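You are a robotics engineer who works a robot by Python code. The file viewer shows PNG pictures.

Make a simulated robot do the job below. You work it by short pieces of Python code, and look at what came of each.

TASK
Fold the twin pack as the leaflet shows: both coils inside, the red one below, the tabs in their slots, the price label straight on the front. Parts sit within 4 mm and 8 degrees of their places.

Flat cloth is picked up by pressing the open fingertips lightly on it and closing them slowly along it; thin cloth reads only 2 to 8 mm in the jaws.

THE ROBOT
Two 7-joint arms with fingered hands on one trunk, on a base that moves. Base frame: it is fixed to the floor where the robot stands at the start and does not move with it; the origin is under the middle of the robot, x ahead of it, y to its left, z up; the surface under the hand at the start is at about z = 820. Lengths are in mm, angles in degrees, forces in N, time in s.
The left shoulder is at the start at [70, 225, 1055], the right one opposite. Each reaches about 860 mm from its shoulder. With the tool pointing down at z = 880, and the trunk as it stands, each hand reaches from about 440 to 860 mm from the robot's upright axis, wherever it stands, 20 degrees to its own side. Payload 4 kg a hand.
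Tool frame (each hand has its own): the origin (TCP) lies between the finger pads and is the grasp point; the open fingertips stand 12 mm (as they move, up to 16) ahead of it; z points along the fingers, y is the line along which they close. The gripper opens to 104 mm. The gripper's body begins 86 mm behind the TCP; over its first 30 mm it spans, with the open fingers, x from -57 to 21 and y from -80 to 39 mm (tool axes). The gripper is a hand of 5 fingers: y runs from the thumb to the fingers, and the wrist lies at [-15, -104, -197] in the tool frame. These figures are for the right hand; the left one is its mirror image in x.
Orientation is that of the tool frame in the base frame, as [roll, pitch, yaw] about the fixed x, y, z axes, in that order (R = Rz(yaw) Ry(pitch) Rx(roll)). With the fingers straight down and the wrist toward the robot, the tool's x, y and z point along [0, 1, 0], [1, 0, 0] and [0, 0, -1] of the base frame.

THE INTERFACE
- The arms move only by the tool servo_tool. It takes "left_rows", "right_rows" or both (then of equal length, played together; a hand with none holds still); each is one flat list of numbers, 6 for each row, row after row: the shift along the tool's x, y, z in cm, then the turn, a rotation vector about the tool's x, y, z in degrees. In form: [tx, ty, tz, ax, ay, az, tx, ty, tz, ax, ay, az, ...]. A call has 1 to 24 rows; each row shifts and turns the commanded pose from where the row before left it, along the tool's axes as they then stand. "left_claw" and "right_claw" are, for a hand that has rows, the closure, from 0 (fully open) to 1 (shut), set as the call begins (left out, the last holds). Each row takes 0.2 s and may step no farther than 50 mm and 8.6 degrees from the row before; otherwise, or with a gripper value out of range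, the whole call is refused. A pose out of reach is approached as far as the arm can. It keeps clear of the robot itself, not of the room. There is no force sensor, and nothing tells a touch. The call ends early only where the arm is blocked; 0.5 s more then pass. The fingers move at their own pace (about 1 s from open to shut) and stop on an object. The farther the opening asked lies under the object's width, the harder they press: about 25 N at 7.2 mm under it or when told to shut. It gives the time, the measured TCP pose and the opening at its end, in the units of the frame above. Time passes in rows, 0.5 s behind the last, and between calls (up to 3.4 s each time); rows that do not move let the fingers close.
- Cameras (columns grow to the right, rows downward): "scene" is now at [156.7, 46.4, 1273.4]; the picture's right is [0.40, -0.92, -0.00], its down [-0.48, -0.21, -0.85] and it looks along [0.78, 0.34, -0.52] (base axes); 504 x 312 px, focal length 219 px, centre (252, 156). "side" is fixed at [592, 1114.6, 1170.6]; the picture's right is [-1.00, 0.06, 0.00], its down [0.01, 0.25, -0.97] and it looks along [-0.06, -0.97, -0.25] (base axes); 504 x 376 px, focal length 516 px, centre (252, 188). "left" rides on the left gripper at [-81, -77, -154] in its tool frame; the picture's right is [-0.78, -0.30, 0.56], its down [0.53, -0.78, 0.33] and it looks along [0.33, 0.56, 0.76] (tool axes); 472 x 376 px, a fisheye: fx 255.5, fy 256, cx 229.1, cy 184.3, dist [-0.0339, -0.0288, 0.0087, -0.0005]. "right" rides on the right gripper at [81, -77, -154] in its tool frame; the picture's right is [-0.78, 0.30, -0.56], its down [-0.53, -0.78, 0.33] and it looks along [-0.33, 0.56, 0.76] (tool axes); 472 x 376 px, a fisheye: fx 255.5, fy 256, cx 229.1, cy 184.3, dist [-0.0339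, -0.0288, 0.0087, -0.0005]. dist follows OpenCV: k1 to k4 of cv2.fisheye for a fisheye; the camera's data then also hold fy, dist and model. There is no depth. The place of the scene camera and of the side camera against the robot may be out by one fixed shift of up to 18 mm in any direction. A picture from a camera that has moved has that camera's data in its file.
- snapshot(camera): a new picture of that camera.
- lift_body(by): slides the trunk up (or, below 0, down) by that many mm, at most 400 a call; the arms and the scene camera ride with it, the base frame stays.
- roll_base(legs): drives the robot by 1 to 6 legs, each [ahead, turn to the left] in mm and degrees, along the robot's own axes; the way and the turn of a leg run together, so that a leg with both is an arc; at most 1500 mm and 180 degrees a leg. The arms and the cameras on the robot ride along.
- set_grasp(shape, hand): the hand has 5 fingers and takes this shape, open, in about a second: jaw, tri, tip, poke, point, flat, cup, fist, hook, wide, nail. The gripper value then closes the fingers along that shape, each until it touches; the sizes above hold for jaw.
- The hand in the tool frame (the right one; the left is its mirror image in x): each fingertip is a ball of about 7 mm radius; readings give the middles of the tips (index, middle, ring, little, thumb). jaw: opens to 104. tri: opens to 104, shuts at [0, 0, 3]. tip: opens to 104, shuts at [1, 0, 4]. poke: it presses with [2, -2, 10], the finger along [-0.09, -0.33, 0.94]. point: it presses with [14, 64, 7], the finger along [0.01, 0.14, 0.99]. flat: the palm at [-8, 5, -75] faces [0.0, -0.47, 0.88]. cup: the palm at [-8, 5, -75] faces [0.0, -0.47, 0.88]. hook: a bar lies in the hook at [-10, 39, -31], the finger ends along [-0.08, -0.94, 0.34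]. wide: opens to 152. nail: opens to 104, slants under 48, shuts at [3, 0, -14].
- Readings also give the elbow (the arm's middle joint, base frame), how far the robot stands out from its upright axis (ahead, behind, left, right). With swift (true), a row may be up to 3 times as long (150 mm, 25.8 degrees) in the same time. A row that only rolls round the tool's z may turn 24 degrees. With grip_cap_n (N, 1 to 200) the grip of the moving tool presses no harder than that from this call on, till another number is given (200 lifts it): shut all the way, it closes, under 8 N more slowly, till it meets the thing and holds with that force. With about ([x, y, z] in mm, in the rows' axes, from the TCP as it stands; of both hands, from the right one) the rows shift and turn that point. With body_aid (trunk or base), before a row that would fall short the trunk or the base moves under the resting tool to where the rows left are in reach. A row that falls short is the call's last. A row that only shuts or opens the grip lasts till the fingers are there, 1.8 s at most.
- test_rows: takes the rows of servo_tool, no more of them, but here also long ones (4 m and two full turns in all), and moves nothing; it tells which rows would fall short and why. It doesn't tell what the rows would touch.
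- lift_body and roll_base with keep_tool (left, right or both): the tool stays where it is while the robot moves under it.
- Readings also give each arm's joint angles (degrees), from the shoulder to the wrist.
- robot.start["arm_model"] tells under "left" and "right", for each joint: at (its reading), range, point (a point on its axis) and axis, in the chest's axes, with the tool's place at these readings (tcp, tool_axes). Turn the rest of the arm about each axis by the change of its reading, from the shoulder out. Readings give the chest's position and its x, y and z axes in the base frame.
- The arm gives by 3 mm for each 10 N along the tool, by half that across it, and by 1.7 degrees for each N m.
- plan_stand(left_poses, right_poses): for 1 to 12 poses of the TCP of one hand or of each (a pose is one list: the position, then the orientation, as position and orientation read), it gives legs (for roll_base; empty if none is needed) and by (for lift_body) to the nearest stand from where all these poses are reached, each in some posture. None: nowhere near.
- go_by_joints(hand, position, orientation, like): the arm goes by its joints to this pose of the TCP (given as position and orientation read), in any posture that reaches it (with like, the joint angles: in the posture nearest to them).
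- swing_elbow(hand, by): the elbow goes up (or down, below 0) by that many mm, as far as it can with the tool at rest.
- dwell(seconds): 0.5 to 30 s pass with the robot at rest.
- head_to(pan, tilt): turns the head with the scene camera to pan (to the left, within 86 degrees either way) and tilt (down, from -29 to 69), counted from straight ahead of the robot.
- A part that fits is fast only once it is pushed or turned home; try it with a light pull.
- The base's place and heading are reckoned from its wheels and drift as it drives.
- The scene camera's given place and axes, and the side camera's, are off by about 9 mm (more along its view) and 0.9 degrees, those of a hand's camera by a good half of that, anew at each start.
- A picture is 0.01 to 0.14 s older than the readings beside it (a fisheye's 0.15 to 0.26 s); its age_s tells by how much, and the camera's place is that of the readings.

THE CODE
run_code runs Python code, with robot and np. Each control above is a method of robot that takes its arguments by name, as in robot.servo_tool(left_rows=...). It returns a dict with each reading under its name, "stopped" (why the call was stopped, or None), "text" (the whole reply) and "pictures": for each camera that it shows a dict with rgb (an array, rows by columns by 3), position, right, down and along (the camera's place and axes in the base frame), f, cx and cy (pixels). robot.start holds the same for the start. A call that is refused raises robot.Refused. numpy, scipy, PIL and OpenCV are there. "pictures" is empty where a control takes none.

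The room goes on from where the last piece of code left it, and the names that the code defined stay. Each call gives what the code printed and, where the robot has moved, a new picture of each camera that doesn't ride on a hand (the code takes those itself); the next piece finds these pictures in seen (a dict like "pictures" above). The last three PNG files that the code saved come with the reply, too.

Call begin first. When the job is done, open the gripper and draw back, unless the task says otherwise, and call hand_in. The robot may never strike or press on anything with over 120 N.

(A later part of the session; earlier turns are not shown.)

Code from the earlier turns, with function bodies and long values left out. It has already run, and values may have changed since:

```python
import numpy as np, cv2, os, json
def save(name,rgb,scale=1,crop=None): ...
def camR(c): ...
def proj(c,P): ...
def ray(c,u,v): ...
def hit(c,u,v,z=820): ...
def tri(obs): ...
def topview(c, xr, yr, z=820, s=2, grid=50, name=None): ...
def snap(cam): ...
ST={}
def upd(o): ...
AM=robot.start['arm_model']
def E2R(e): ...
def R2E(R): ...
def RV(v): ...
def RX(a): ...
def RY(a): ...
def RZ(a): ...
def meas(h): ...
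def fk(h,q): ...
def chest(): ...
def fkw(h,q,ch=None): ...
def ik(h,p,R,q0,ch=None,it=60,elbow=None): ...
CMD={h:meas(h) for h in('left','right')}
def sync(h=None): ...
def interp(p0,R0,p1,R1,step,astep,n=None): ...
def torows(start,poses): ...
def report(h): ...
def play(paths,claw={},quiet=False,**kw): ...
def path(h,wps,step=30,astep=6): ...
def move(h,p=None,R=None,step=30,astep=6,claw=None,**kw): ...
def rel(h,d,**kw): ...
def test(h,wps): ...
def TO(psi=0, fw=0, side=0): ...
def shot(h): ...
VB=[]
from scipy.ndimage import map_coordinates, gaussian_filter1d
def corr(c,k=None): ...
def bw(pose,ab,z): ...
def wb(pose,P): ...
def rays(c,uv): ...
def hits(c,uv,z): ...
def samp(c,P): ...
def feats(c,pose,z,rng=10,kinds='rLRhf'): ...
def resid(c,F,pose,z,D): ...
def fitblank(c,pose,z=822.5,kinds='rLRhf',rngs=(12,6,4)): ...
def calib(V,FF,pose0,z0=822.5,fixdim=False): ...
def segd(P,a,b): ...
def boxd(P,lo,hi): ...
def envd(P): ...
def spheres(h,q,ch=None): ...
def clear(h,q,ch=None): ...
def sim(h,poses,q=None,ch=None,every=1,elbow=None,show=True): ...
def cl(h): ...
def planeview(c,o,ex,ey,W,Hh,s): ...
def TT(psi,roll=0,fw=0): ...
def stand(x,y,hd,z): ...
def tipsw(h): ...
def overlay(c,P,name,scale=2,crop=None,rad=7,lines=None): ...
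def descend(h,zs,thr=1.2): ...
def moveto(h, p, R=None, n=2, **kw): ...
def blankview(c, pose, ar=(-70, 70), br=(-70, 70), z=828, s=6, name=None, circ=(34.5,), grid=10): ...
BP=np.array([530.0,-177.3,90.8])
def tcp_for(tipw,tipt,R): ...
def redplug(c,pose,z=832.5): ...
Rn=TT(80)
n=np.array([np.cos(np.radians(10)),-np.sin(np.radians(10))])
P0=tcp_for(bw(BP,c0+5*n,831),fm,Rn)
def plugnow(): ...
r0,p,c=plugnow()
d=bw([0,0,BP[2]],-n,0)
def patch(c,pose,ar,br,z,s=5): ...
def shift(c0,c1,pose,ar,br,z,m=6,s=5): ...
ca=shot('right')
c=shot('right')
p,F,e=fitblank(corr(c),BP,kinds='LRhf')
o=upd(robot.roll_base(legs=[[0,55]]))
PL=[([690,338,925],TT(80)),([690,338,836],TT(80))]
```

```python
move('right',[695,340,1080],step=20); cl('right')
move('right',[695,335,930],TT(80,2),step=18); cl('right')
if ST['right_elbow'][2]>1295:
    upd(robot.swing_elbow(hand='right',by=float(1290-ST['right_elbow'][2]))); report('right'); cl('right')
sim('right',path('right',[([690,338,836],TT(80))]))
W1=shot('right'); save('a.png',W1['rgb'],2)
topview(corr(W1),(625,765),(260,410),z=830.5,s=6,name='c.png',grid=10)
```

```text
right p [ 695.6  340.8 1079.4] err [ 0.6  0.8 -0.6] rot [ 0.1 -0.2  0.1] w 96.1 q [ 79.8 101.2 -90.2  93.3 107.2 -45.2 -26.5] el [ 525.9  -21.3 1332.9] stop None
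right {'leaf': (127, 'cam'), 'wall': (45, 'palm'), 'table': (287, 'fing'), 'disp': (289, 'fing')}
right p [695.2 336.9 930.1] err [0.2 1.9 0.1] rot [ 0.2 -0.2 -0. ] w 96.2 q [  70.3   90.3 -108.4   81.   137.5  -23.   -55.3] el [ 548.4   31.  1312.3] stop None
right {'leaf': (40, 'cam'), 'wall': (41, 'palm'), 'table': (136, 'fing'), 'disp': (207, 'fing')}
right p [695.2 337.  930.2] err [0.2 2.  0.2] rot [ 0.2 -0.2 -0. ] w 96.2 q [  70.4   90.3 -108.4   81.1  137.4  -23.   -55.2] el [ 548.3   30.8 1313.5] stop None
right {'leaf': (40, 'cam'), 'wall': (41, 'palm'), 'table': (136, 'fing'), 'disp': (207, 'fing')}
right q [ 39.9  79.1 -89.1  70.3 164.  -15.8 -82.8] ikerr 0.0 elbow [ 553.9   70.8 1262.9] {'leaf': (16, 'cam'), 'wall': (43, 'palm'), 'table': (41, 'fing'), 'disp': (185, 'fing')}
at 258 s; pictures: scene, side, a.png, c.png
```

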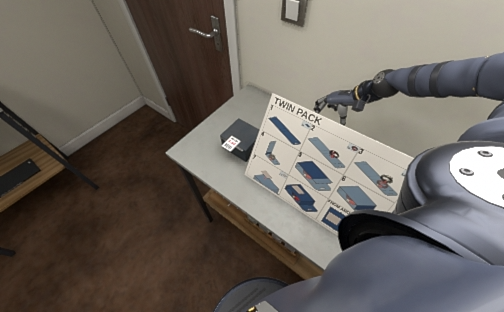

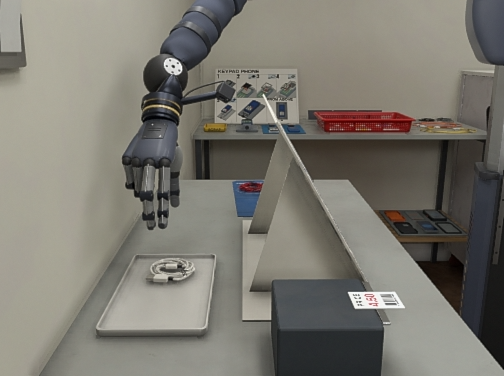

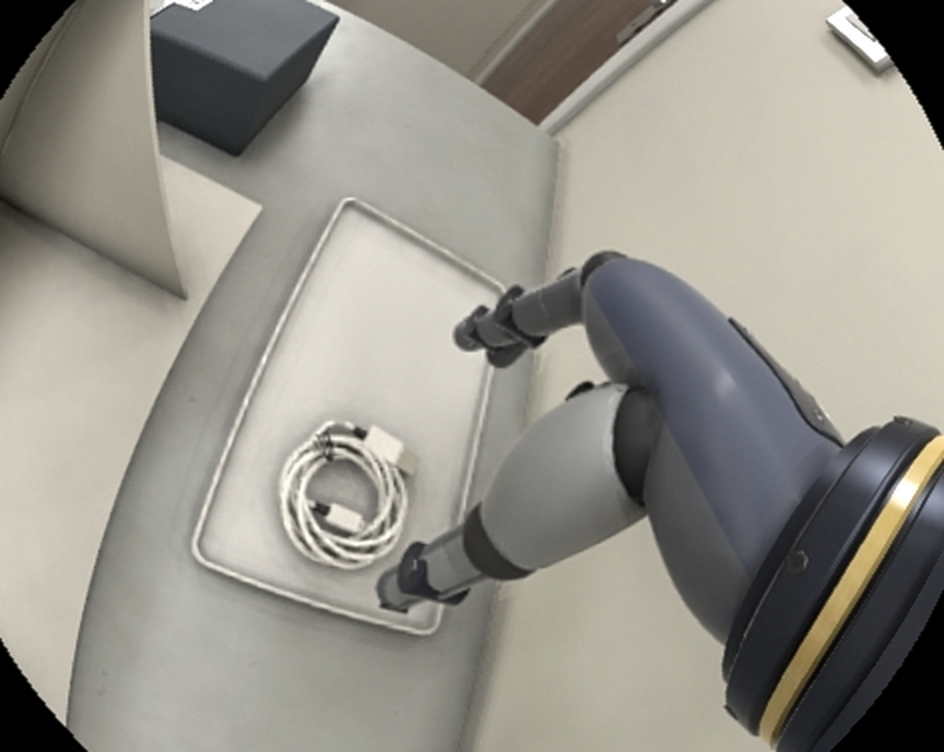

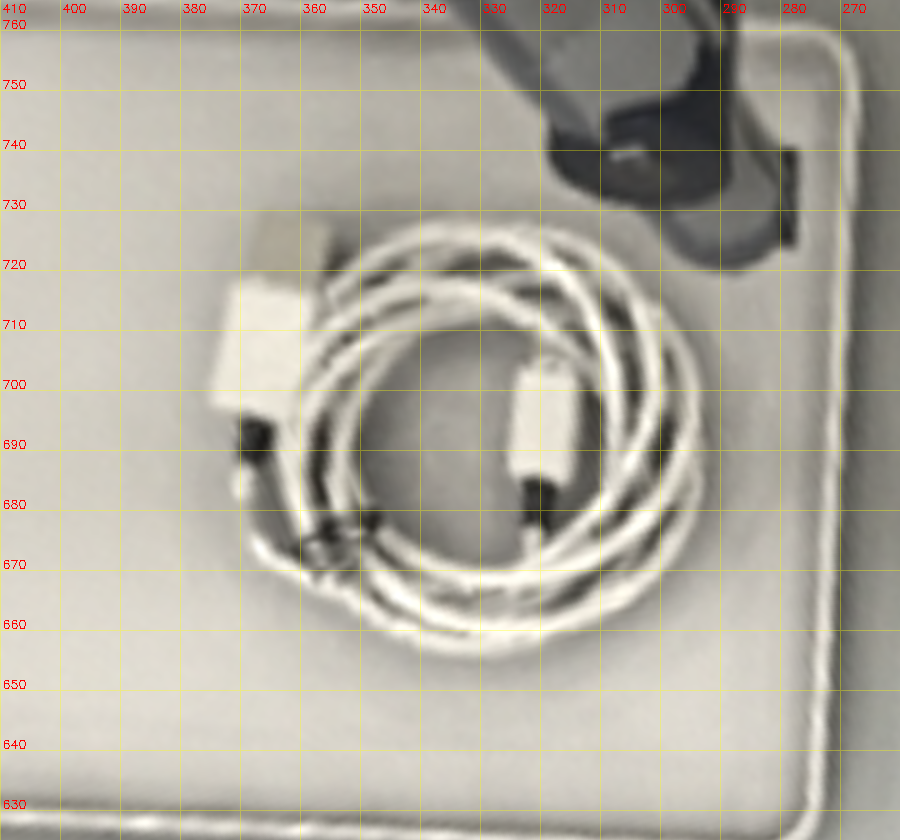

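```python
move('right',[695,335,885],TT(72,2),step=12,claw=0.125); cl('right')
moveto('right',[695,335.3,852],step=10); cl('right'); print(tipsw('right')[[0,1,4]])
W2=shot('right'); tw=tipsw('right')[[0,1,4]]; tw[:,2]=831.5
overlay(W2,tw,'a.png',4,(100,110,340,350))
```

```text
right p [695.3 338.2 884.4] err [ 0.3  3.2 -0.6] rot [ 0.1 -0.  -0. ] w 88.0 q [  64.3   85.9 -110.3   79.1  146.1  -12.5  -55.8] el [ 554.3   51.2 1303.2] stop None
right {'leaf': (25, 'cam'), 'wall': (41, 'palm'), 'table': (91, 'fing'), 'disp': (202, 'fing')}
right p [695.  335.  852.1] err [1.3 2.2 0. ] rot [ 0.2 -0.1  0.1] w 91.7 q [ 45.   81.9 -94.1  74.4 160.3 -11.5 -70.9] el [ 555.3   63.4 1278.2] stop None
right {'leaf': (19, 'cam'), 'wall': (42, 'palm'), 'table': (57, 'fing'), 'disp': (198, 'fing')}
[[702.7 387.1 849.2]
 [720.1 382.9 848.2]
 [678.8 284.3 849.3]]
at 262 s; pictures: scene, side, a.png
```

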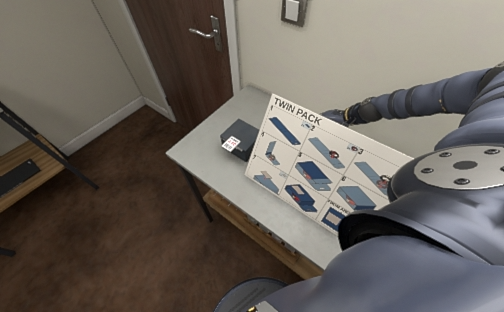

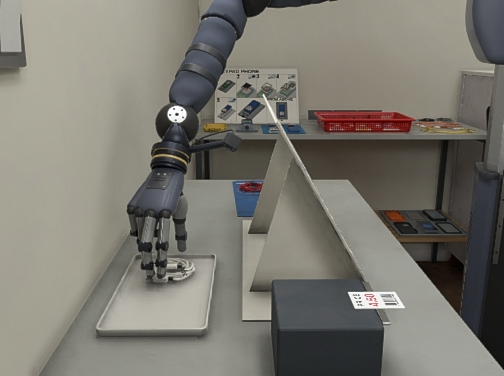

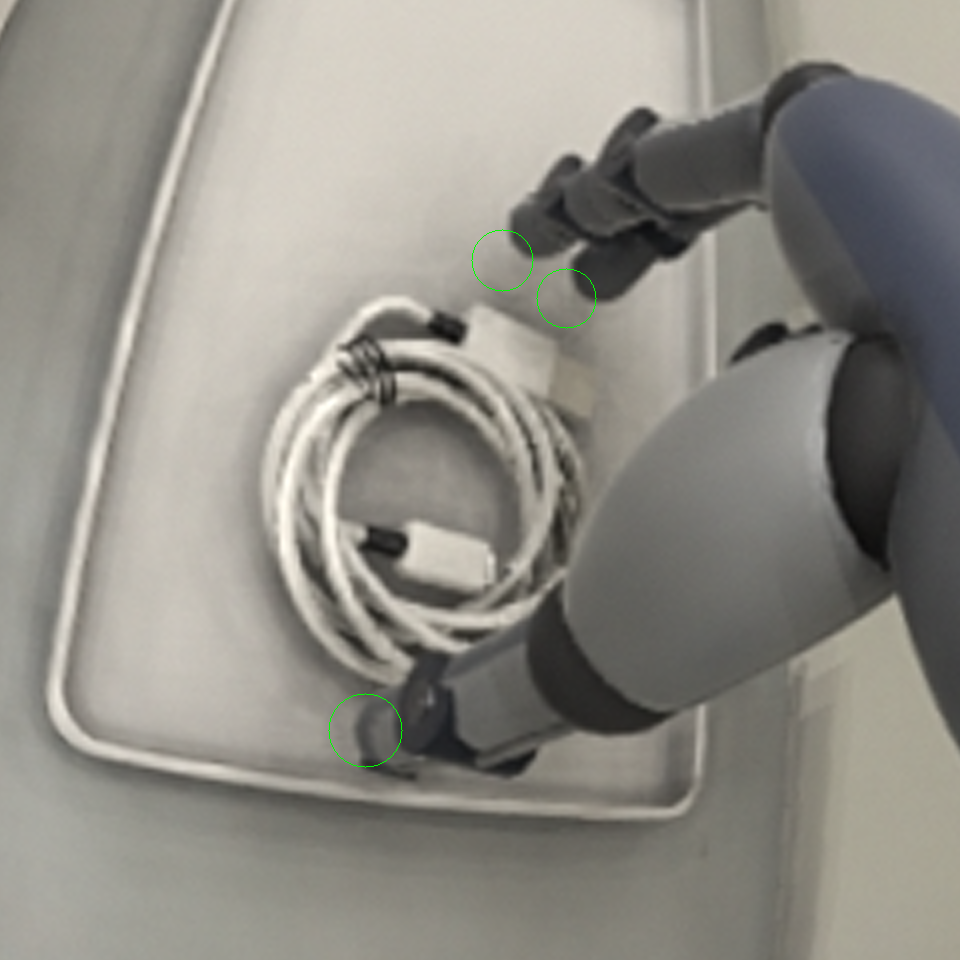

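```python
move('right',CMD['right'][0]-[0,0,9],step=3); cl('right')
descend('right',[840,838,836.5,835],thr=2.0); cl('right'); report('right'); print(tipsw('right')[[0,1,4]])
W3=shot('right'); overlay(W3,tipsw('right')[[0,1,4]],'a.png',4,(100,110,340,350))
```

```text
right p [695.8 335.7 842.4] err [ 2.1  2.9 -0.7] rot [ 0.1 -0.  -0. ] w 91.7 q [ 38.6  80.9 -87.2  73.  158.9 -11.9 -70.4] el [ 553.4   62.1 1267.8] stop None
right {'leaf': (20, 'cam'), 'wall': (40, 'palm'), 'table': (49, 'fing'), 'disp': (200, 'fing')}
840 [694.9 335.4 838.8] [ 1.2  2.6 -1.2]
838 [694.3 334.9 838.1] [0.6 2.1 0.1]
836.5 [695.2 334.3 837.1] [1.5 1.5 0.6]
835 [695.3 334.5 836.6] [1.6 1.7 1.6]
right {'leaf': (19, 'cam'), 'wall': (40, 'palm'), 'table': (42, 'fing'), 'disp': (201, 'fing')}
right p [695.3 334.5 836.6] err [1.6 1.7 1.6] rot [ 0.3 -0.1  0.1] w 91.8 q [ 31.8  79.7 -79.7  71.6 156.6 -12.3 -69.5] el [ 549.6   61.2 1259. ] stop None
[[703.  386.6 833.8]
 [720.4 382.4 832.8]
 [679.1 283.8 833.7]]
at 266 s; pictures: scene, side, a.png
```

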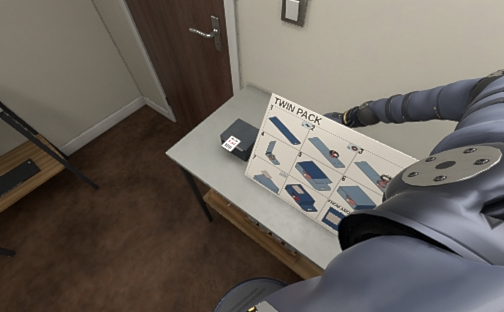

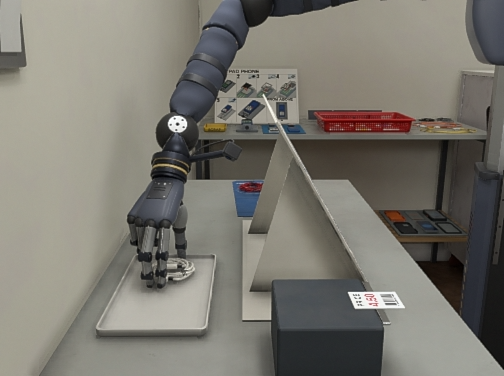

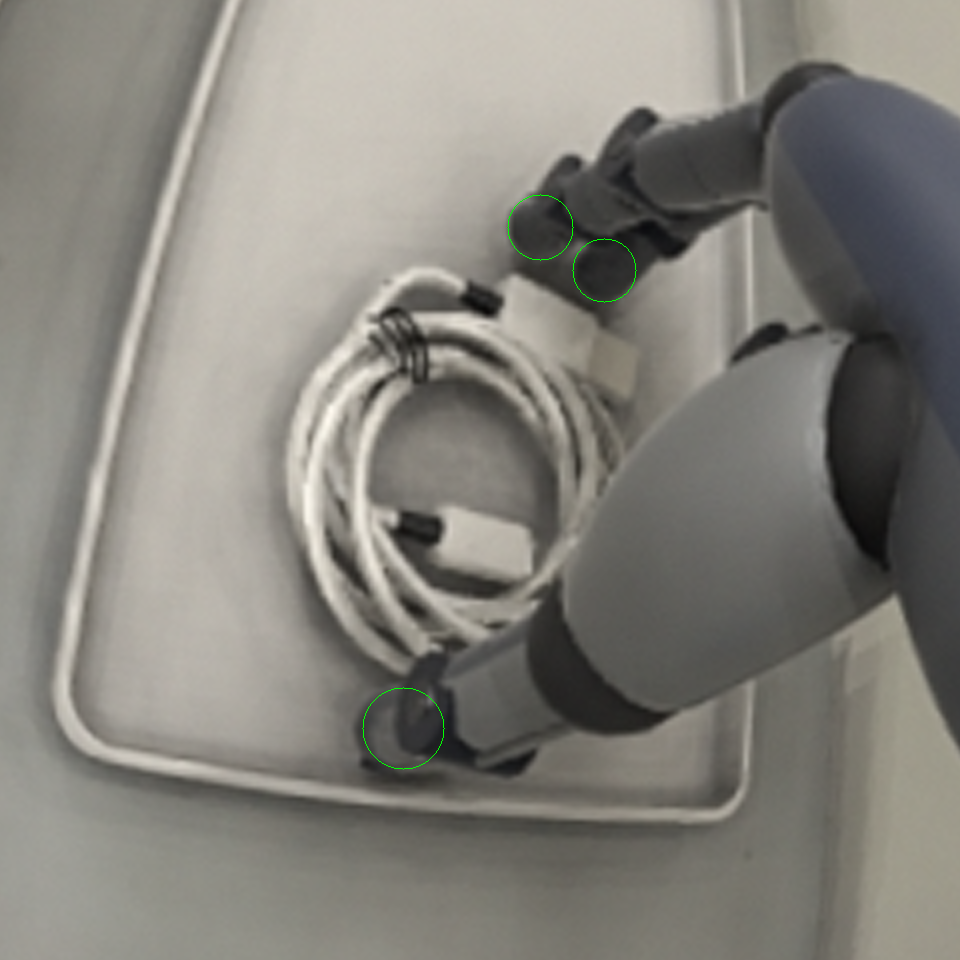

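```python
rel('right',[0,0,0.8])
move('right',claw=1.0,grip_cap_n=8); move('right'); print(ST['right_fingertips'])
G1=shot('right')
rel('right',[0,0,35],step=5); print(ST['right_fingertips'])
G2=shot('right')
save('a.png',np.hstack([G1['rgb'][110:340,110:330],G2['rgb'][110:340,110:330]]),3)
save('b.png',snap('side')['rgb'],7,(90,200,230,315))
```

```text
right p [694.9 335.2 836. ] err [1.2 2.4 0.2] rot [ 0.3 -0.1  0.1] w 91.7 q [ 31.8  79.7 -79.7  71.7 156.7 -12.2 -69.7] el [ 550.5   60.2 1259.5] stop None
right p [695.1 335.5 835.9] err [1.4 2.7 0.1] rot [ 0.3 -0.1  0.1] w 75.8 q [ 31.8  79.7 -79.7  71.6 156.7 -12.2 -69.6] el [ 553.5   61.9 1259.6] stop None
right p [695.1 335.5 835.9] err [1.4 2.7 0.1] rot [ 0.3 -0.1  0.1] w 75.2 q [ 31.8  79.7 -79.7  71.6 156.7 -12.2 -69.6] el [ 553.5   61.9 1259.6] stop None
[[8.9, 44.3, 4.1], [-8.4, 47.0, 4.2], [-24.1, -6.4, -62.6], [-35.7, -8.1, -68.8], [-0.8, -44.5, 3.2]]
right p [694.5 335.  870.9] err [0.8 2.2 0.1] rot [ 0.1 -0.1 -0. ] w 75.2 q [ 33.3  84.6 -78.4  77.5 142.1 -12.8 -54.4] el [ 552.2   46.8 1285.3] stop None
[[8.9, 44.3, 4.1], [-8.4, 47.0, 4.2], [-24.9, -3.9, -66.2], [-37.3, -4.4, -71.9], [1.1, -45.0, 3.3]]
at 271 s; pictures: scene, side, a.png, b.png
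```

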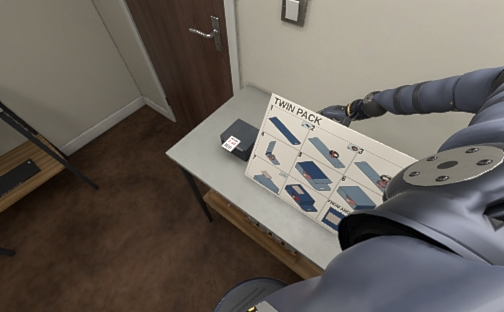

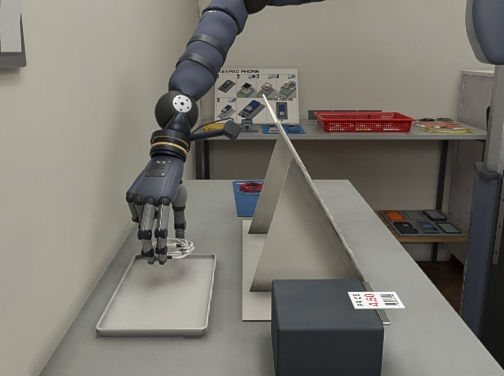

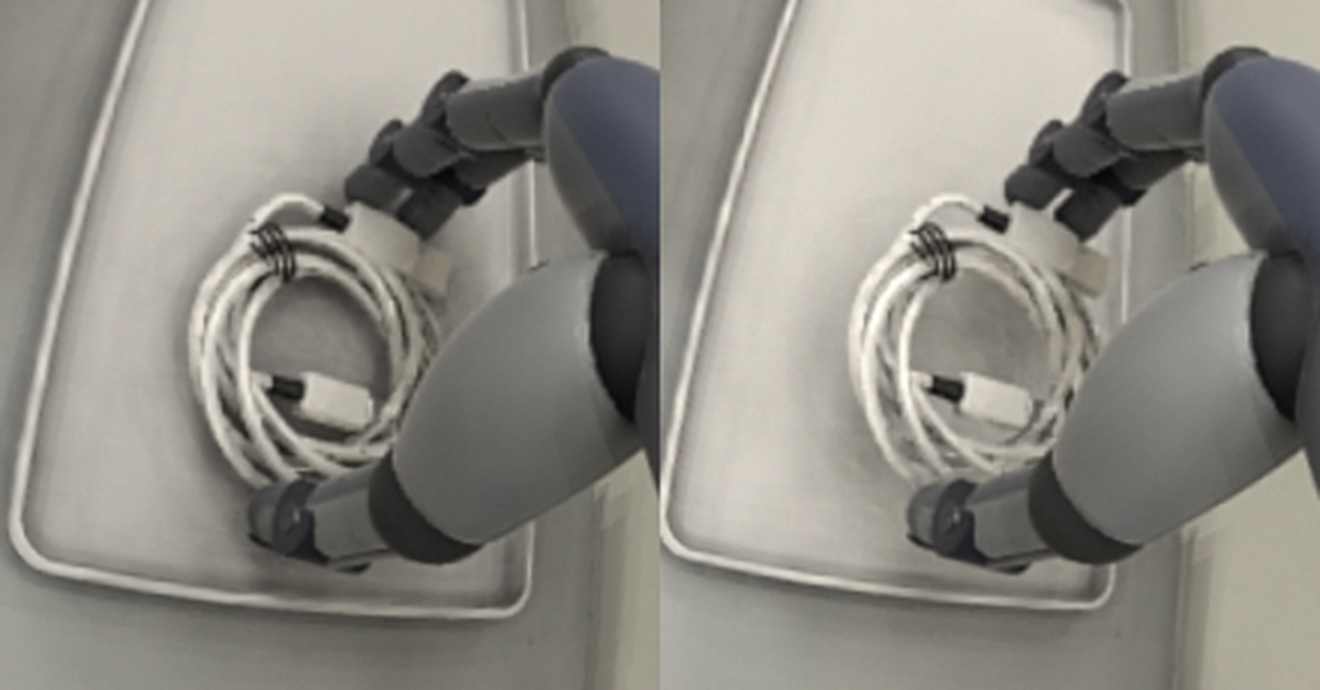

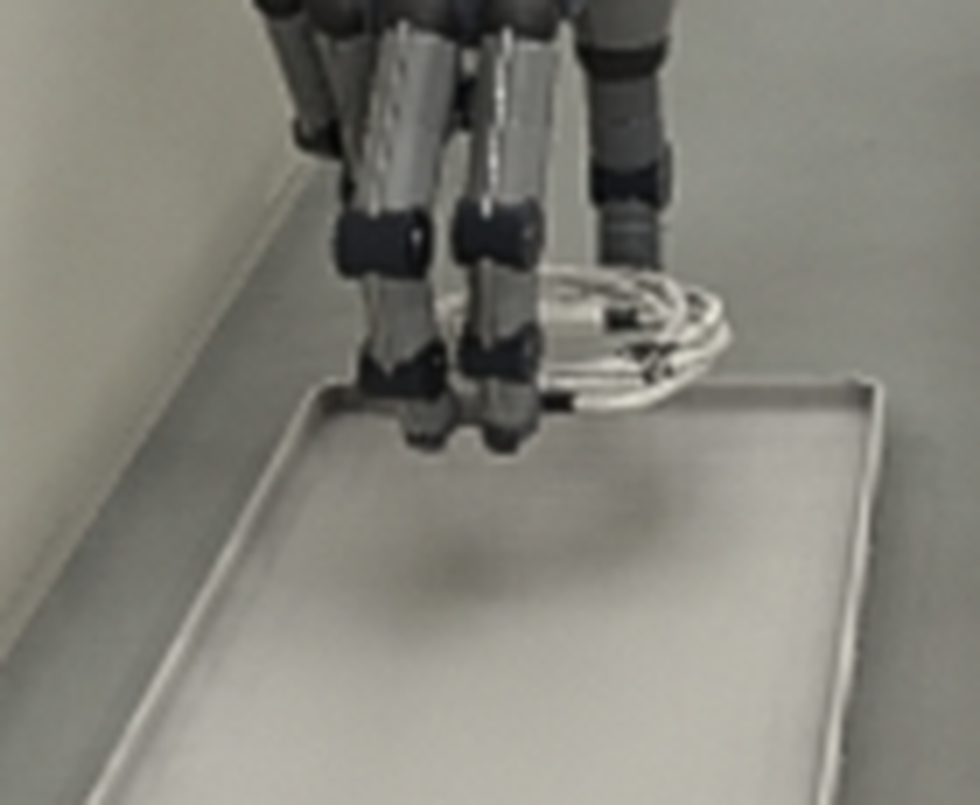

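```python
move('right',[697,335,930],TT(78,2),step=12); cl('right')
move('right',[690,345,1160],step=20); cl('right')
move('right',[570,385,1160],step=20); cl('right')
o=upd(robot.roll_base(legs=[[0,-55]])); sync(); report('right'); print(ST['robot x, y, heading'],o['stopped']); cl('right')
upd(robot.swing_elbow(hand='right',by=-70)); report('right')
move('right',[500,-262,900],TT(33,2),step=20)
c=shot('right'); save('a.png',c['rgb'],2)
p,F,e=fitblank(corr(c),BP,kinds='LRhf'); print(p,len(F),e)
P,R=c['tool']; print(P,R2E(R)); HW=c
topview(corr(c),(P[0]-60,P[0]+60),(P[1]-60,P[1]+60),z=P[2]-5.4,s=6,grid=10,name='b.png')
```

```text
right p [698.1 336.1 931.8] err [1.1 1.1 1.8] rot [ 0.1 -0.1 -0. ] w 75.2 q [ 36.9  90.6 -75.1  81.5 135.8 -21.8 -51.8] el [ 552.4   30.1 1315.5] stop None
right {'leaf': (41, 'cam'), 'wall': (37, 'palm'), 'table': (136, 'fing'), 'disp': (212, 'fing')}
right p [ 691.2  347.3 1159.6] err [ 1.2  2.3 -0.4] rot [ 0.1 -0.2 -0. ] w 74.1 q [ 42.2 106.2 -49.9  93.7 117.4 -48.5 -23.6] el [ 521.4  -20.2 1389.4] stop None
right {'leaf': (168, 'thumb'), 'wall': (45, 'palm'), 'table': (364, 'fing'), 'disp': (348, 'fing')}
right p [ 569.5  386.4 1159. ] err [-0.5  1.4 -1. ] rot [ 0.1 -0.2 -0. ] w 74.1 q [ 38.3 109.1 -44.2 117.8  98.6 -42.2   7.5] el [ 514.9  -22.8 1408.7] stop None
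right {'leaf': (101, 'thumb'), 'wall': (167, 'palm'), 'table': (366, 'fing'), 'disp': (301, 'fing')}
right p [ 528.4 -175.8 1161.2] err [0. 0. 0.] rot [0. 0. 0.] w 74.0 q [ 38.3 109.  -44.3 117.6  98.7 -42.2   7.2] el [ 162.  -369.2 1412.3] stop None
[-5.9, 146.0, 15.4] None
right {'leaf': (256, 'fing'), 'wall': (175, 'fing'), 'table': (365, 'fing'), 'disp': (734, 'fing')}
right p [ 527.2 -177.1 1159.2] err [-1.2 -1.3 -2. ] rot [-0.   0.1  0. ] w 74.0 q [ 73.1 102.7 -70.  117.6  91.5 -54.3   8.6] el [ 162.7 -379.4 1344.3] stop None
right p [ 499.5 -263.2  898.7] err [-0.5 -1.2 -1.3] rot [ 0.1 -0.   0.1] w 72.9 q [  64.2   93.4 -109.9   92.5  144.5  -16.   -68.1] el [ 210.4 -370.4 1316.1] stop None
[ 529.5 -178.9   90.6] 86 0.1395776318387859
[ 499.3 -263.1  898.8] [179.9  -2.1 123.1]
at 286 s; pictures: scene, side, a.png, b.png
```

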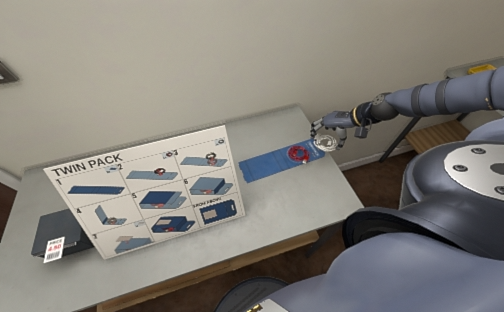

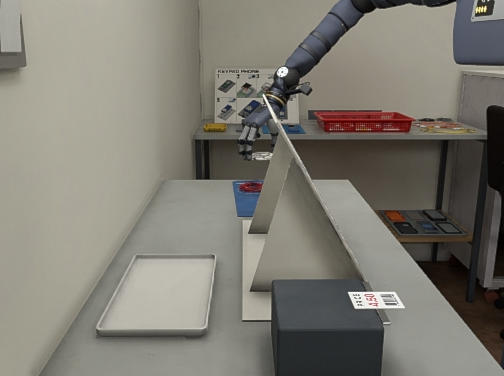

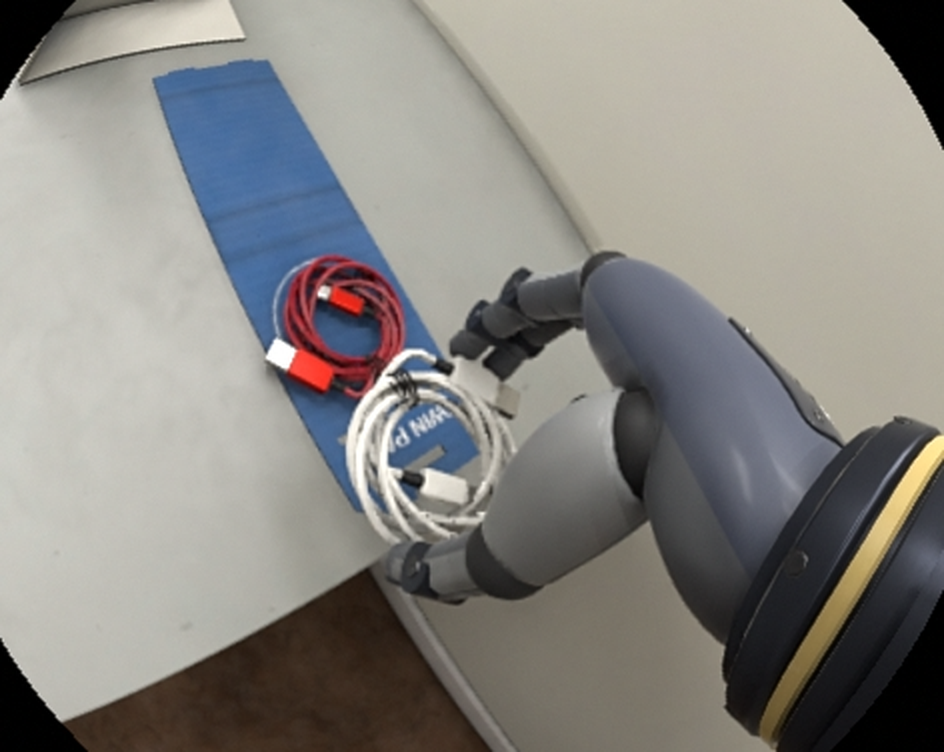

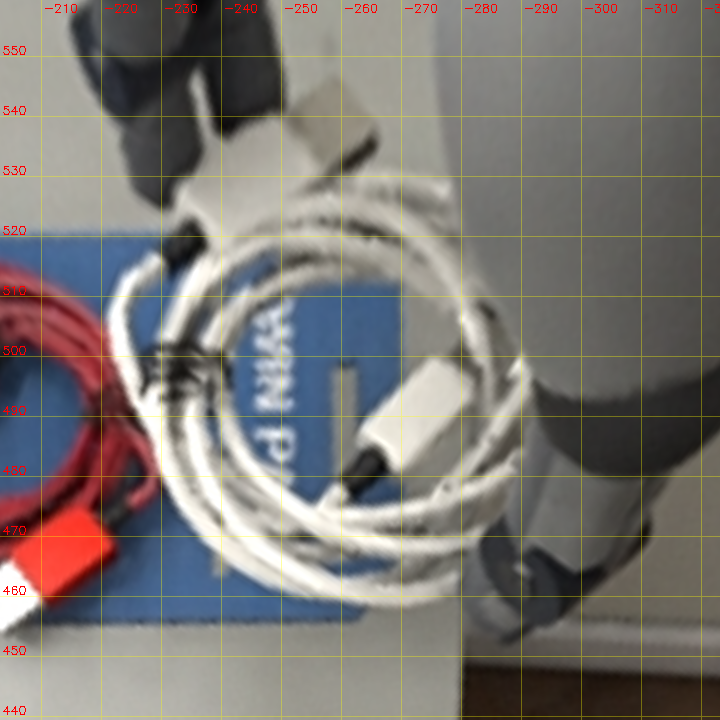

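```python
BP=np.array([529.8,-178.5,90.7])
move('right',[534,-176.3,880],step=15); moveto('right',[534,-176.3,853],step=6)
c=shot('right'); P,R=c['tool']
p,F,e=fitblank(corr(c),BP,kinds='LRhf',rngs=(6,4,3)); print(p,len(F),e,[sum(f[0]==k for f in F) for k in 'LRhf'],P)
a=blankview(corr(c),p,(-110,60),(-65,65),z=822.5,s=4,circ=(37.2,)); b=blankview(corr(c),p,(-70,60),(-65,65),z=P[2]-5.4,s=4)
save('b.png',np.hstack([a,b]))
```

```text
right p [ 532.3 -177.   878.6] err [-1.7 -0.7 -1.4] rot [ 0.1 -0.   0.1] w 72.9 q [  69.6   82.3 -115.9   94.8   99.8   -7.8  -17.9] el [ 269.9 -350.6 1300.9] stop None
right p [ 533.5 -176.9  852.6] err [-0.9 -1.  -1.1] rot [ 0.1 -0.   0.1] w 72.9 q [  60.4   79.2 -109.8   90.8  110.7   -5.1  -29.3] el [ 270.2 -343.8 1284.4] stop None
[ 529.8 -181.1   90.7] 65 0.19161859124157032 [33, 25, 0, 7] [ 533.5 -177.9  853.3]
at 290 s; pictures: scene, side, b.png
```

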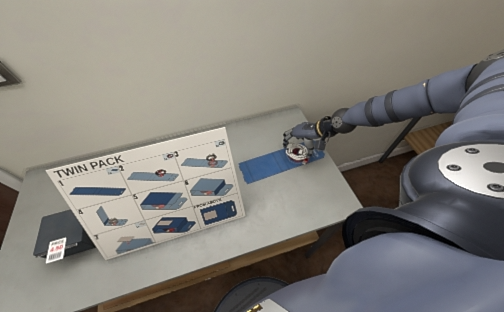

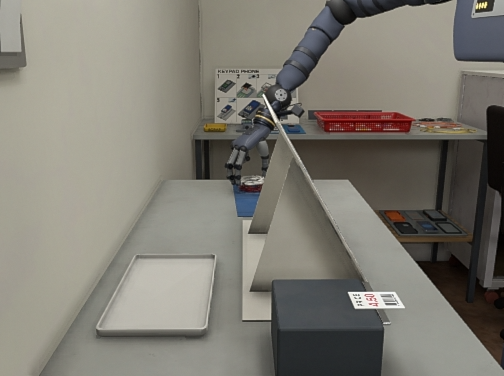

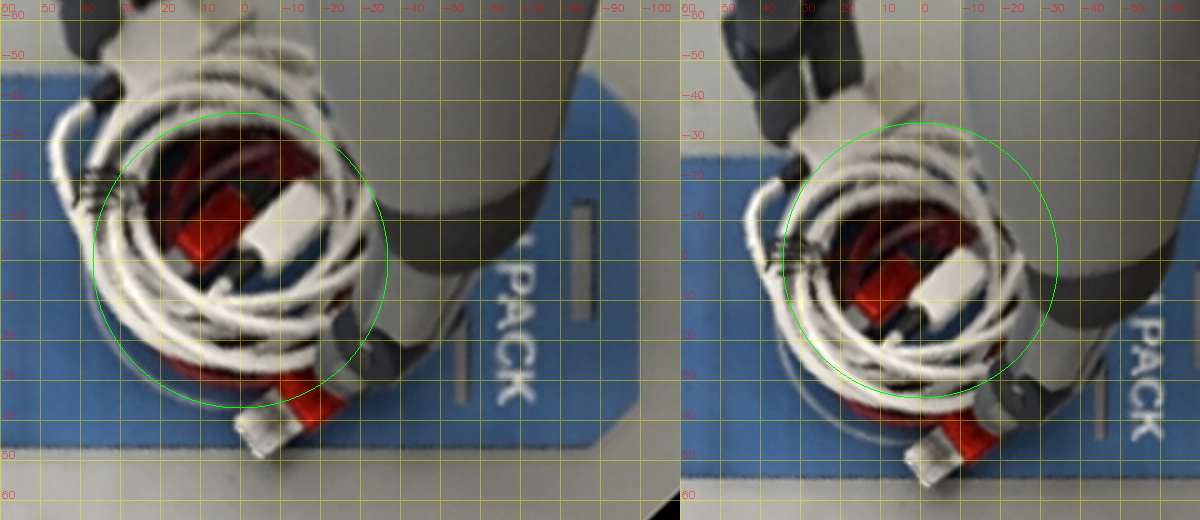

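```python
rel('right',[1.3,1.0,-2])
descend('right',CMD['right'][0][2]-np.array([2,3.5,5,6.5,8]),thr=1.0)
c=shot('right'); P,R=c['tool']
a=blankview(corr(c),BP,(-110,60),(-65,65),z=822.5,s=4,circ=(37.2,)); b=blankview(corr(c),BP,(-70,60),(-65,65),z=P[2]-5.4,s=4)
save('b.png',np.hstack([a,b])); save('a.png',snap('side')['rgb'],12,(215,160,285,205))
```

```text
right p [ 534.  -177.1  850.1] err [-1.7 -2.2 -1.6] rot [ 0.1 -0.   0.1] w 73.3 q [  59.6   78.7 -109.1   90.2  111.5   -5.1  -30. ] el [ 274.1 -341.9 1281.6] stop None
849.72 [ 534.3 -176.3  848.8] [-1.4 -1.4 -0.9]
848.22 [ 535.6 -177.3  847.6] [-0.1 -2.4 -0.6]
846.72 [ 535.5 -176.   845.2] [-0.2 -1.1 -1.5]
845.22 [ 535.2 -175.9  845.7] [-0.5 -1.   0.5]
843.72 [ 535.6 -175.8  845.4] [-0.1 -0.9  1.7]
at 294 s; pictures: scene, side, b.png, a.png
```

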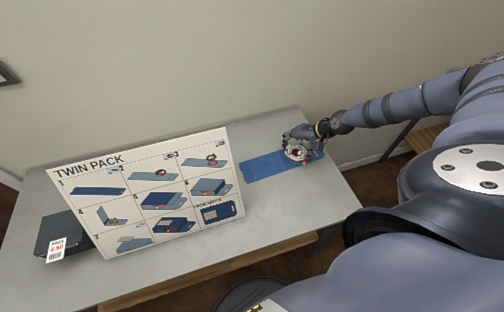

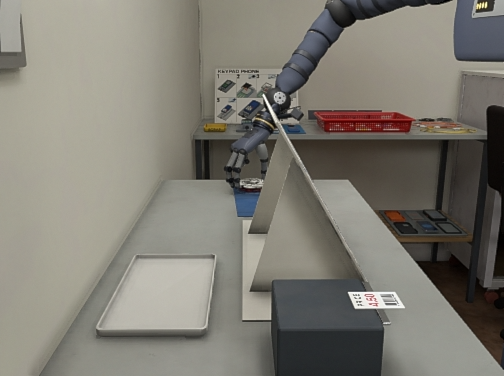

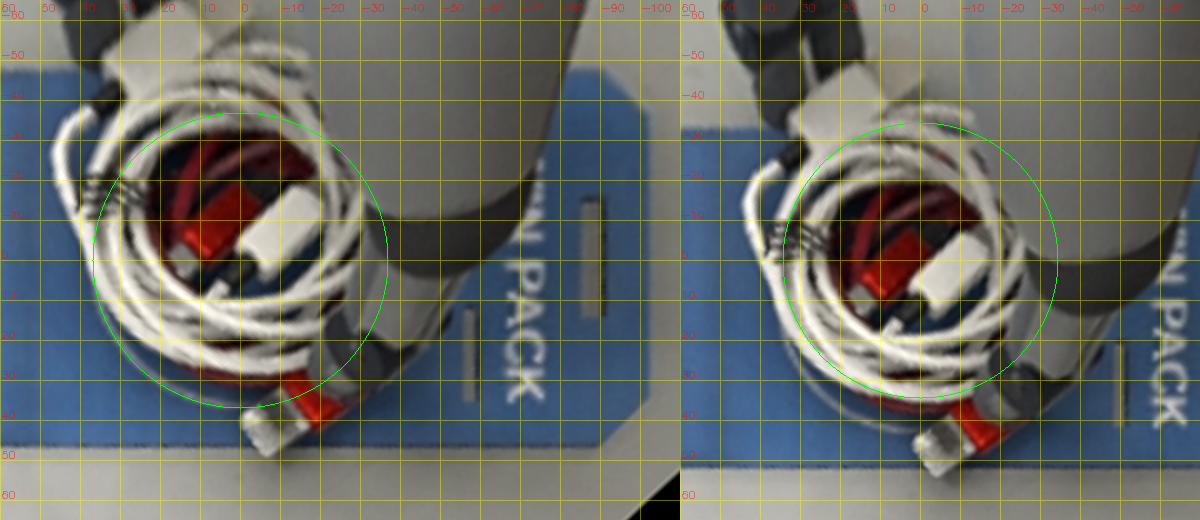

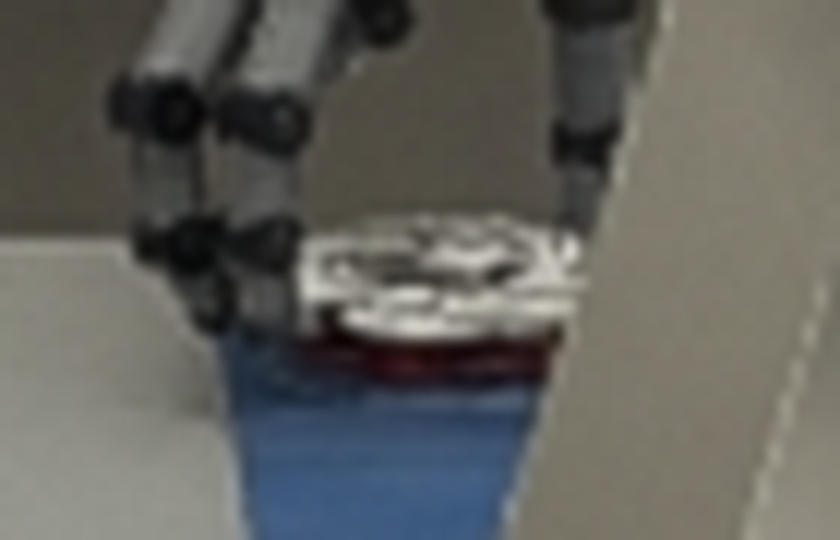

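```python
rel('right',[0,0,3.0])
move('right',claw=0.17); move('right'); print(ST['right_fingertips'])
rel('right',[0,0,40],step=5)
move('right',[575,-240,905],TT(5,0,-15),step=20); c1=shot('right')
move('right',[540,-260,905],TT(40,0,0),step=20); c2=shot('right')
ims=[]
for c in (c1,c2):
    p,F,e=fitblank(corr(c),BP,kinds='LRhf'); print(p,len(F),e); ims.append(np.vstack([blankview(corr(c),p,z=z,s=4.5) for z in (840,829)]))
save('b.png',np.hstack(ims))
```

```text
right p [ 534.6 -176.   845.4] err [-1.1 -1.1 -1.3] rot [0.2 0.  0.1] w 73.2 q [  57.4   78.2 -107.2   89.6  112.9   -4.8  -31.7] el [ 276.  -338.7 1275.9] stop None
right p [ 535.1 -176.2  845.2] err [-0.6 -1.3 -1.5] rot [0.2 0.1 0.1] w 83.8 q [  57.4   78.1 -107.2   89.5  112.9   -4.9  -31.7] el [ 277.2 -337.  1280.3] stop None
right p [ 535.1 -176.1  845.2] err [-0.6 -1.2 -1.5] rot [0.2 0.1 0.1] w 83.4 q [  57.4   78.1 -107.2   89.5  112.9   -4.9  -31.7] el [ 277.2 -337.  1280.3] stop None
[[7.7, 49.8, 3.4], [-9.1, 51.3, 4.6], [-24.4, -7.1, -54.4], [-36.0, -7.9, -61.5], [0.9, -51.8, 2.6]]
right p [ 532.7 -177.   884.4] err [-3.  -2.1 -2.3] rot [0.2 0.1 0.1] w 83.4 q [  73.1   82.4 -119.1   95.3   98.4   -8.1  -16.2] el [ 264.1 -352.4 1304.3] stop None
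right p [ 573.4 -242.4  905.2] err [-1.6 -2.4  0.2] rot [ 0.1 -0.1  0.2] w 83.4 q [  79.1   78.5 -115.9   85.8   78.6  -32.8   26.4] el [ 288.8 -339.6 1308.1] stop None
right p [ 538.1 -260.9  904.6] err [-1.9 -0.9 -0.4] rot [-0.1 -0.3  0.1] w 83.4 q [  64.7   87.5 -107.6   84.3  146.1  -21.9  -74.6] el [ 236.9 -364.1 1311.1] stop None
[ 529.9 -178.1   90.8] 75 0.11205246662608584
[ 529.6 -180.    90.8] 86 0.1342055029656178
at 302 s; pictures: scene, side, b.png
```

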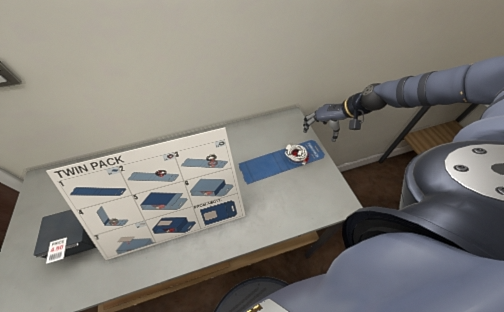

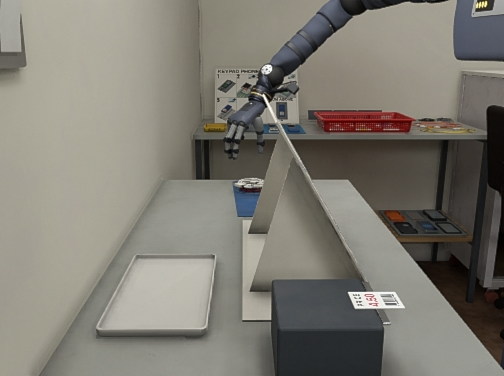

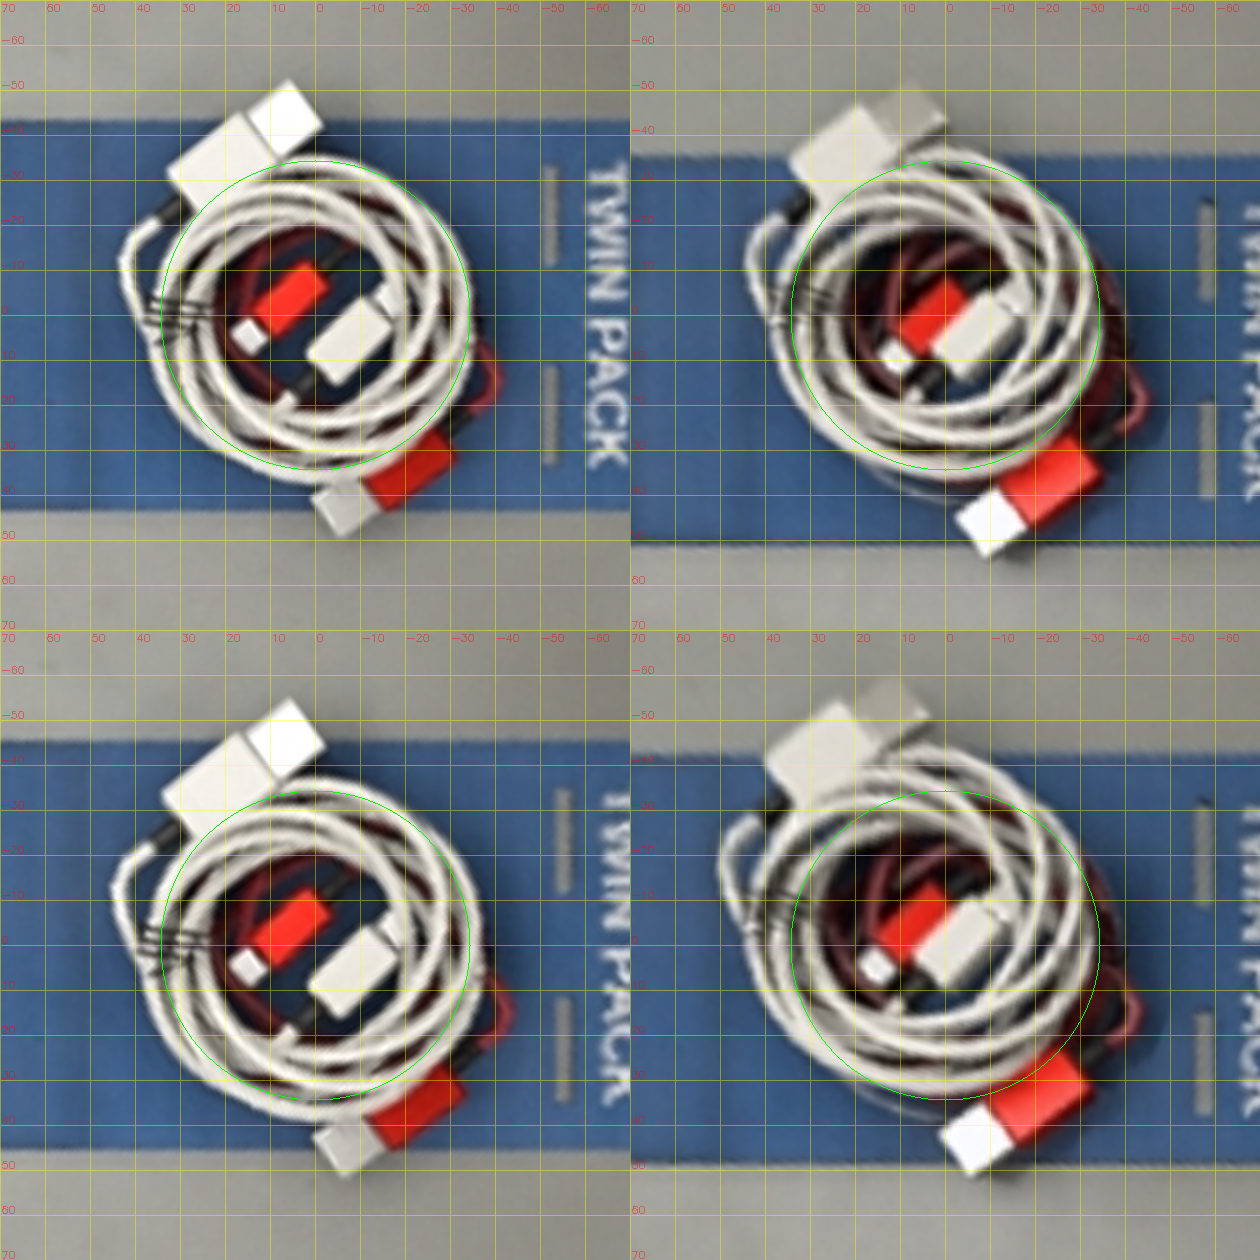

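```python
# crease positions from the calibration views
prof=[]
for c in VB[2:7]:
    p,F,e=fitblank(corr(c),[531.2,-172.3,91.2],z=822.3)
    im=blankview(corr(c),p,(-110,230),(-40,40),z=822.3,s=4,circ=(),grid=0).astype(float)
    prof.append(im)
im=np.median(prof,0); save('a.png',im)
g=gaussian_filter1d(im[...,2].mean(0),2); a=230-np.arange(len(g))/4
for lo,hi in[(45,62),(72,90),(182,200)]:
    m=(a>lo)&(a<hi); print('crease',a[m][np.argmin(g[m])])
for b in(-24,24):
    g=im[int((b+40)*4)-20:int((b+40)*4)+20]; g=(g[...,2]-g[...,0]).mean(0)
    m=(a>-62)&(a<-50); w=g[m]<(g[m].max()+g[m].min())/2; print('slot',a[m][w].min(),a[m][w].max())
    m=(a>210); w=g[m]>(g[m].max()+g[m].min())/2; print('tab end',a[m][w].max())
def Rfold(phi,gam=0,th=90):
    ph=np.radians(phi); u=np.array([0,np.cos(ph),np.sin(ph)]); n=np.array([0,-np.sin(ph),np.cos(ph)])
    z=np.cos(np.radians(gam))*np.array([1,0,0])-np.sin(np.radians(gam))*u; y=-n
    return RZ(th-90)@np.array([np.cross(y,z),y,z]).T
def foldpt(h1,h2,d=95,o=(262,-100,821.5)):
    a1,a2=np.radians(h1),np.radians(h1+h2)
    return np.array(o)+[0,28*np.cos(a1)+d*np.cos(a2),28*np.sin(a1)+d*np.sin(a2)]
seq=[(h,0) for h in range(0,91,10)]+[(90,h) for h in range(10,91,10)]
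rg=np.array(AM['left']['range'])
for bx in(-250,-330):
  for by in(-150,-250,-330):
    for cz in(1080,1180):
      for gam in(0,25):
        ch=stand(bx,by,0,cz); q=np.array([30,20,0,90,0,0,0.]); q,e=ik('left',foldpt(90,0),Rfold(90,gam),q,ch)
        Q=[];E=[]
        for part in(seq[9::-1],seq[9:]):
            qq=q
            for s_ in part:
                qq,e=ik('left',foldpt(*s_),Rfold(sum(s_),gam),qq,ch); Q.append(qq);E.append(e)
        Q=np.array(Q); print(bx,by,cz,gam,'err',round(max(E),1),'margin',np.minimum(Q-rg[:,0],rg[:,1]-Q).min(0),'q0',Q[9],'q180',Q[-1])
```

```text
crease 53.75
crease 82.0
crease 192.5
slot -59.25 -54.5
tab end 221.5
slot -59.0 -54.25
tab end 221.0
-250 -150 1080 0 err 6.3 margin [ 58.4   0.   97.6  11.3   0.   41.2 107.3] q0 [ -7.6 -23.   -3.2 132.1 164.   70.4 -13.8] q180 [  5.1  -0.8 -49.4  88.4  49.6  57.1 -64.7]
-250 -150 1080 25 err 199.1 margin [71.5  0.  80.6  5.1  0.  17.3 84.2] q0 [  7.1 -23.   25.1 138.9 164.   96.8 -55.8] q180 [ 20.5  -7.7 -66.4  71.8  68.7  91.5 -87.8]
-250 -150 1180 0 err 10.3 margin [ 51.9   0.  106.2  22.7   0.   43.8 127.7] q0 [-12.9  -3.1 -10.8 119.1 164.   54.5   9.8] q180 [  2.9  -7.8 -40.8  65.3  31.6  67.4 -44.3]
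-250 -150 1180 25 err 238.3 margin [ 59.3   0.   94.3  14.1   0.   19.6 106.8] q0 [ -1.6 -23.   28.4 129.9 164.   82.8 -62. ] q180 [ 15.3 -17.8 -52.7  43.8  53.9  95.4 -65.2]
-250 -250 1080 0 err 107.2 margin [ 57.9   0.  110.8   7.    0.   35.2 118.6] q0 [  2.2 -23.   22.5 135.6 164.   79.8 -34.2] q180 [ -3.6   7.3 -36.2  99.9  43.7  48.2 -53.4]
-250 -250 1080 25 err 175.2 margin [69.4  0.  11.7  5.1  0.   6.3 28.2] q0 [ 100.6  -23.   135.3  127.   145.8   92.4 -143.8] q180 [  8.    2.5 -50.8  88.8  60.2  77.5 -82.8]
-250 -250 1180 0 err 41.0 margin [ 51.1   0.  103.3  18.1   0.   54.4 103.2] q0 [  6.1  53.7 -43.7 120.5 164.   54.7  68.8] q180 [ -4.5   0.1 -29.2  78.   25.1  59.9 -33.5]
-250 -250 1180 25 err 177.5 margin [58.8  0.   6.  11.7  0.  25.6 19.2] q0 [  87.2  -18.   141.   114.5  154.9   89.4 -149.8] q180 [  3.8  -6.5 -39.4  65.8  44.6  82.  -61.5]
-250 -330 1080 0 err 0.1 margin [ 54.6   0.  106.1   6.1  23.9  29.   29.3] q0 [ 12.4 -21.1  40.9 129.3  12.7 -86.  135.4] q180 [  -8.8   13.   -25.3  105.  -140.1  -43.7  138.2]
-250 -330 1080 25 err 72.8 margin [64.2  0.  49.8  4.6  0.   1.2 57.8] q0 [  66.3  -23.    97.2  119.1  164.   113.8 -114.2] q180 [ -0.6   7.6 -37.9  97.7  56.3  67.4 -75.4]
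-250 -330 1180 0 err 51.1 margin [50.5  0.  69.3 17.   0.  55.1 77.1] q0 [ 33.2  73.1 -77.7 116.7 164.   43.3  94.9] q180 [ -8.    6.5 -21.5  83.4  23.4  57.1 -24.5]
-250 -330 1180 25 err 408.0 margin [54.5  0.  17.8  7.6  0.  18.5 21.6] q0 [  79.6  -10.7  129.2  107.3  151.7   96.5 -142.9] q180 [ -3.3  -2.4 -26.7  75.8  37.9  72.6 -53.2]
-330 -150 1080 0 err 7.2 margin [ 73.    0.   97.4  25.7   0.   42.5 111.3] q0 [  7.  -23.    2.7 117.7 164.   69.5 -13.7] q180 [ 18.2  -2.1 -49.6  75.2  56.6  58.7 -60.7]
-330 -150 1080 25 err 190.8 margin [84.2  0.  83.1 21.2  0.  20.8 92.9] q0 [ 21.6 -23.   31.6 122.8 164.   92.3 -58.7] q180 [ 30.9 -11.8 -63.9  55.9  75.4  90.1 -79.1]
-330 -150 1180 0 err 21.5 margin [ 66.3   0.  104.   36.1   0.   42.  131.1] q0 [  0.3 -14.8   0.  106.  164.   52.8  -5.1] q180 [ 17.9  -9.9 -43.   48.6  39.9  70.4 -40.9]
-330 -150 1180 25 err 238.9 margin [ 73.9   0.   84.    0.    0.   13.2 104.2] q0 [ 16.8 -23.   39.  115.2 164.   81.2 -67.8] q180 [ 38.  -23.  -63.    2.   79.  101.8 -44.5]
-330 -250 1080 0 err 88.8 margin [ 72.5   0.  110.7  22.1   0.   39.3 120.9] q0 [ 16.4 -23.   26.8 120.1 164.   75.7 -36.2] q180 [  9.6   6.1 -36.3  87.1  48.9  48.5 -51.1]
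-330 -250 1080 25 err 141.4 margin [83.3  0.  43.4 21.1  0.  16.5 59.6] q0 [  76.8  -23.   103.6  116.   159.1   95.4 -112.4] q180 [ 19.1  -0.7 -48.3  75.   64.9  76.2 -77.3]
-330 -250 1180 0 err 109.0 margin [ 66.5   0.  116.2  31.8   0.   53.5 132.5] q0 [  8.8 -23.   28.9 109.4 164.   59.9 -39.5] q180 [  9.5  -0.8 -30.8  63.8  30.8  61.1 -32.1]
-330 -250 1180 25 err 146.6 margin [73.5  0.  14.3 26.7  0.  31.3 33.4] q0 [  84.8  -21.5  132.7  101.   155.3   80.  -136.1] q180 [ 18.3  -9.3 -39.7  48.4  51.1  83.7 -56.9]
-330 -330 1080 0 err 653.6 margin [ 67.    0.   86.4   1.6   0.   31.9 107.7] q0 [ 40.2 -23.   60.6 118.6 164.   83.1 -64.3] q180 [  2.7   7.1 -20.9  92.3  34.2  39.8 -34. ]
-330 -330 1080 25 err 618.6 margin [ 27.4   0.    0.    4.5  60.2   1.  103.7] q0 [112.6   4.7 147.  105.4 -55.6 -68.2  30.1] q180 [  89.6  -23.   147.    99.5 -103.8  114.    11.5]
-330 -330 1180 0 err 128.1 margin [65.4  0.  14.1 30.8  0.  48.2 46.5] q0 [  84.5  -22.8  132.9  103.8  164.    66.8 -125.5] q180 [  5.8   5.7 -23.4  69.8  27.4  57.3 -23.6]
-330 -330 1180 25 err 104.5 margin [69.9  0.  36.3 26.1  0.  24.3 44.5] q0 [  69.1  -17.3  110.7   94.   162.3   90.7 -121.1] q180 [ 11.3  -2.8 -28.9  60.6  44.6  74.3 -51.9]
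at 302 s; pictures: a.png
```

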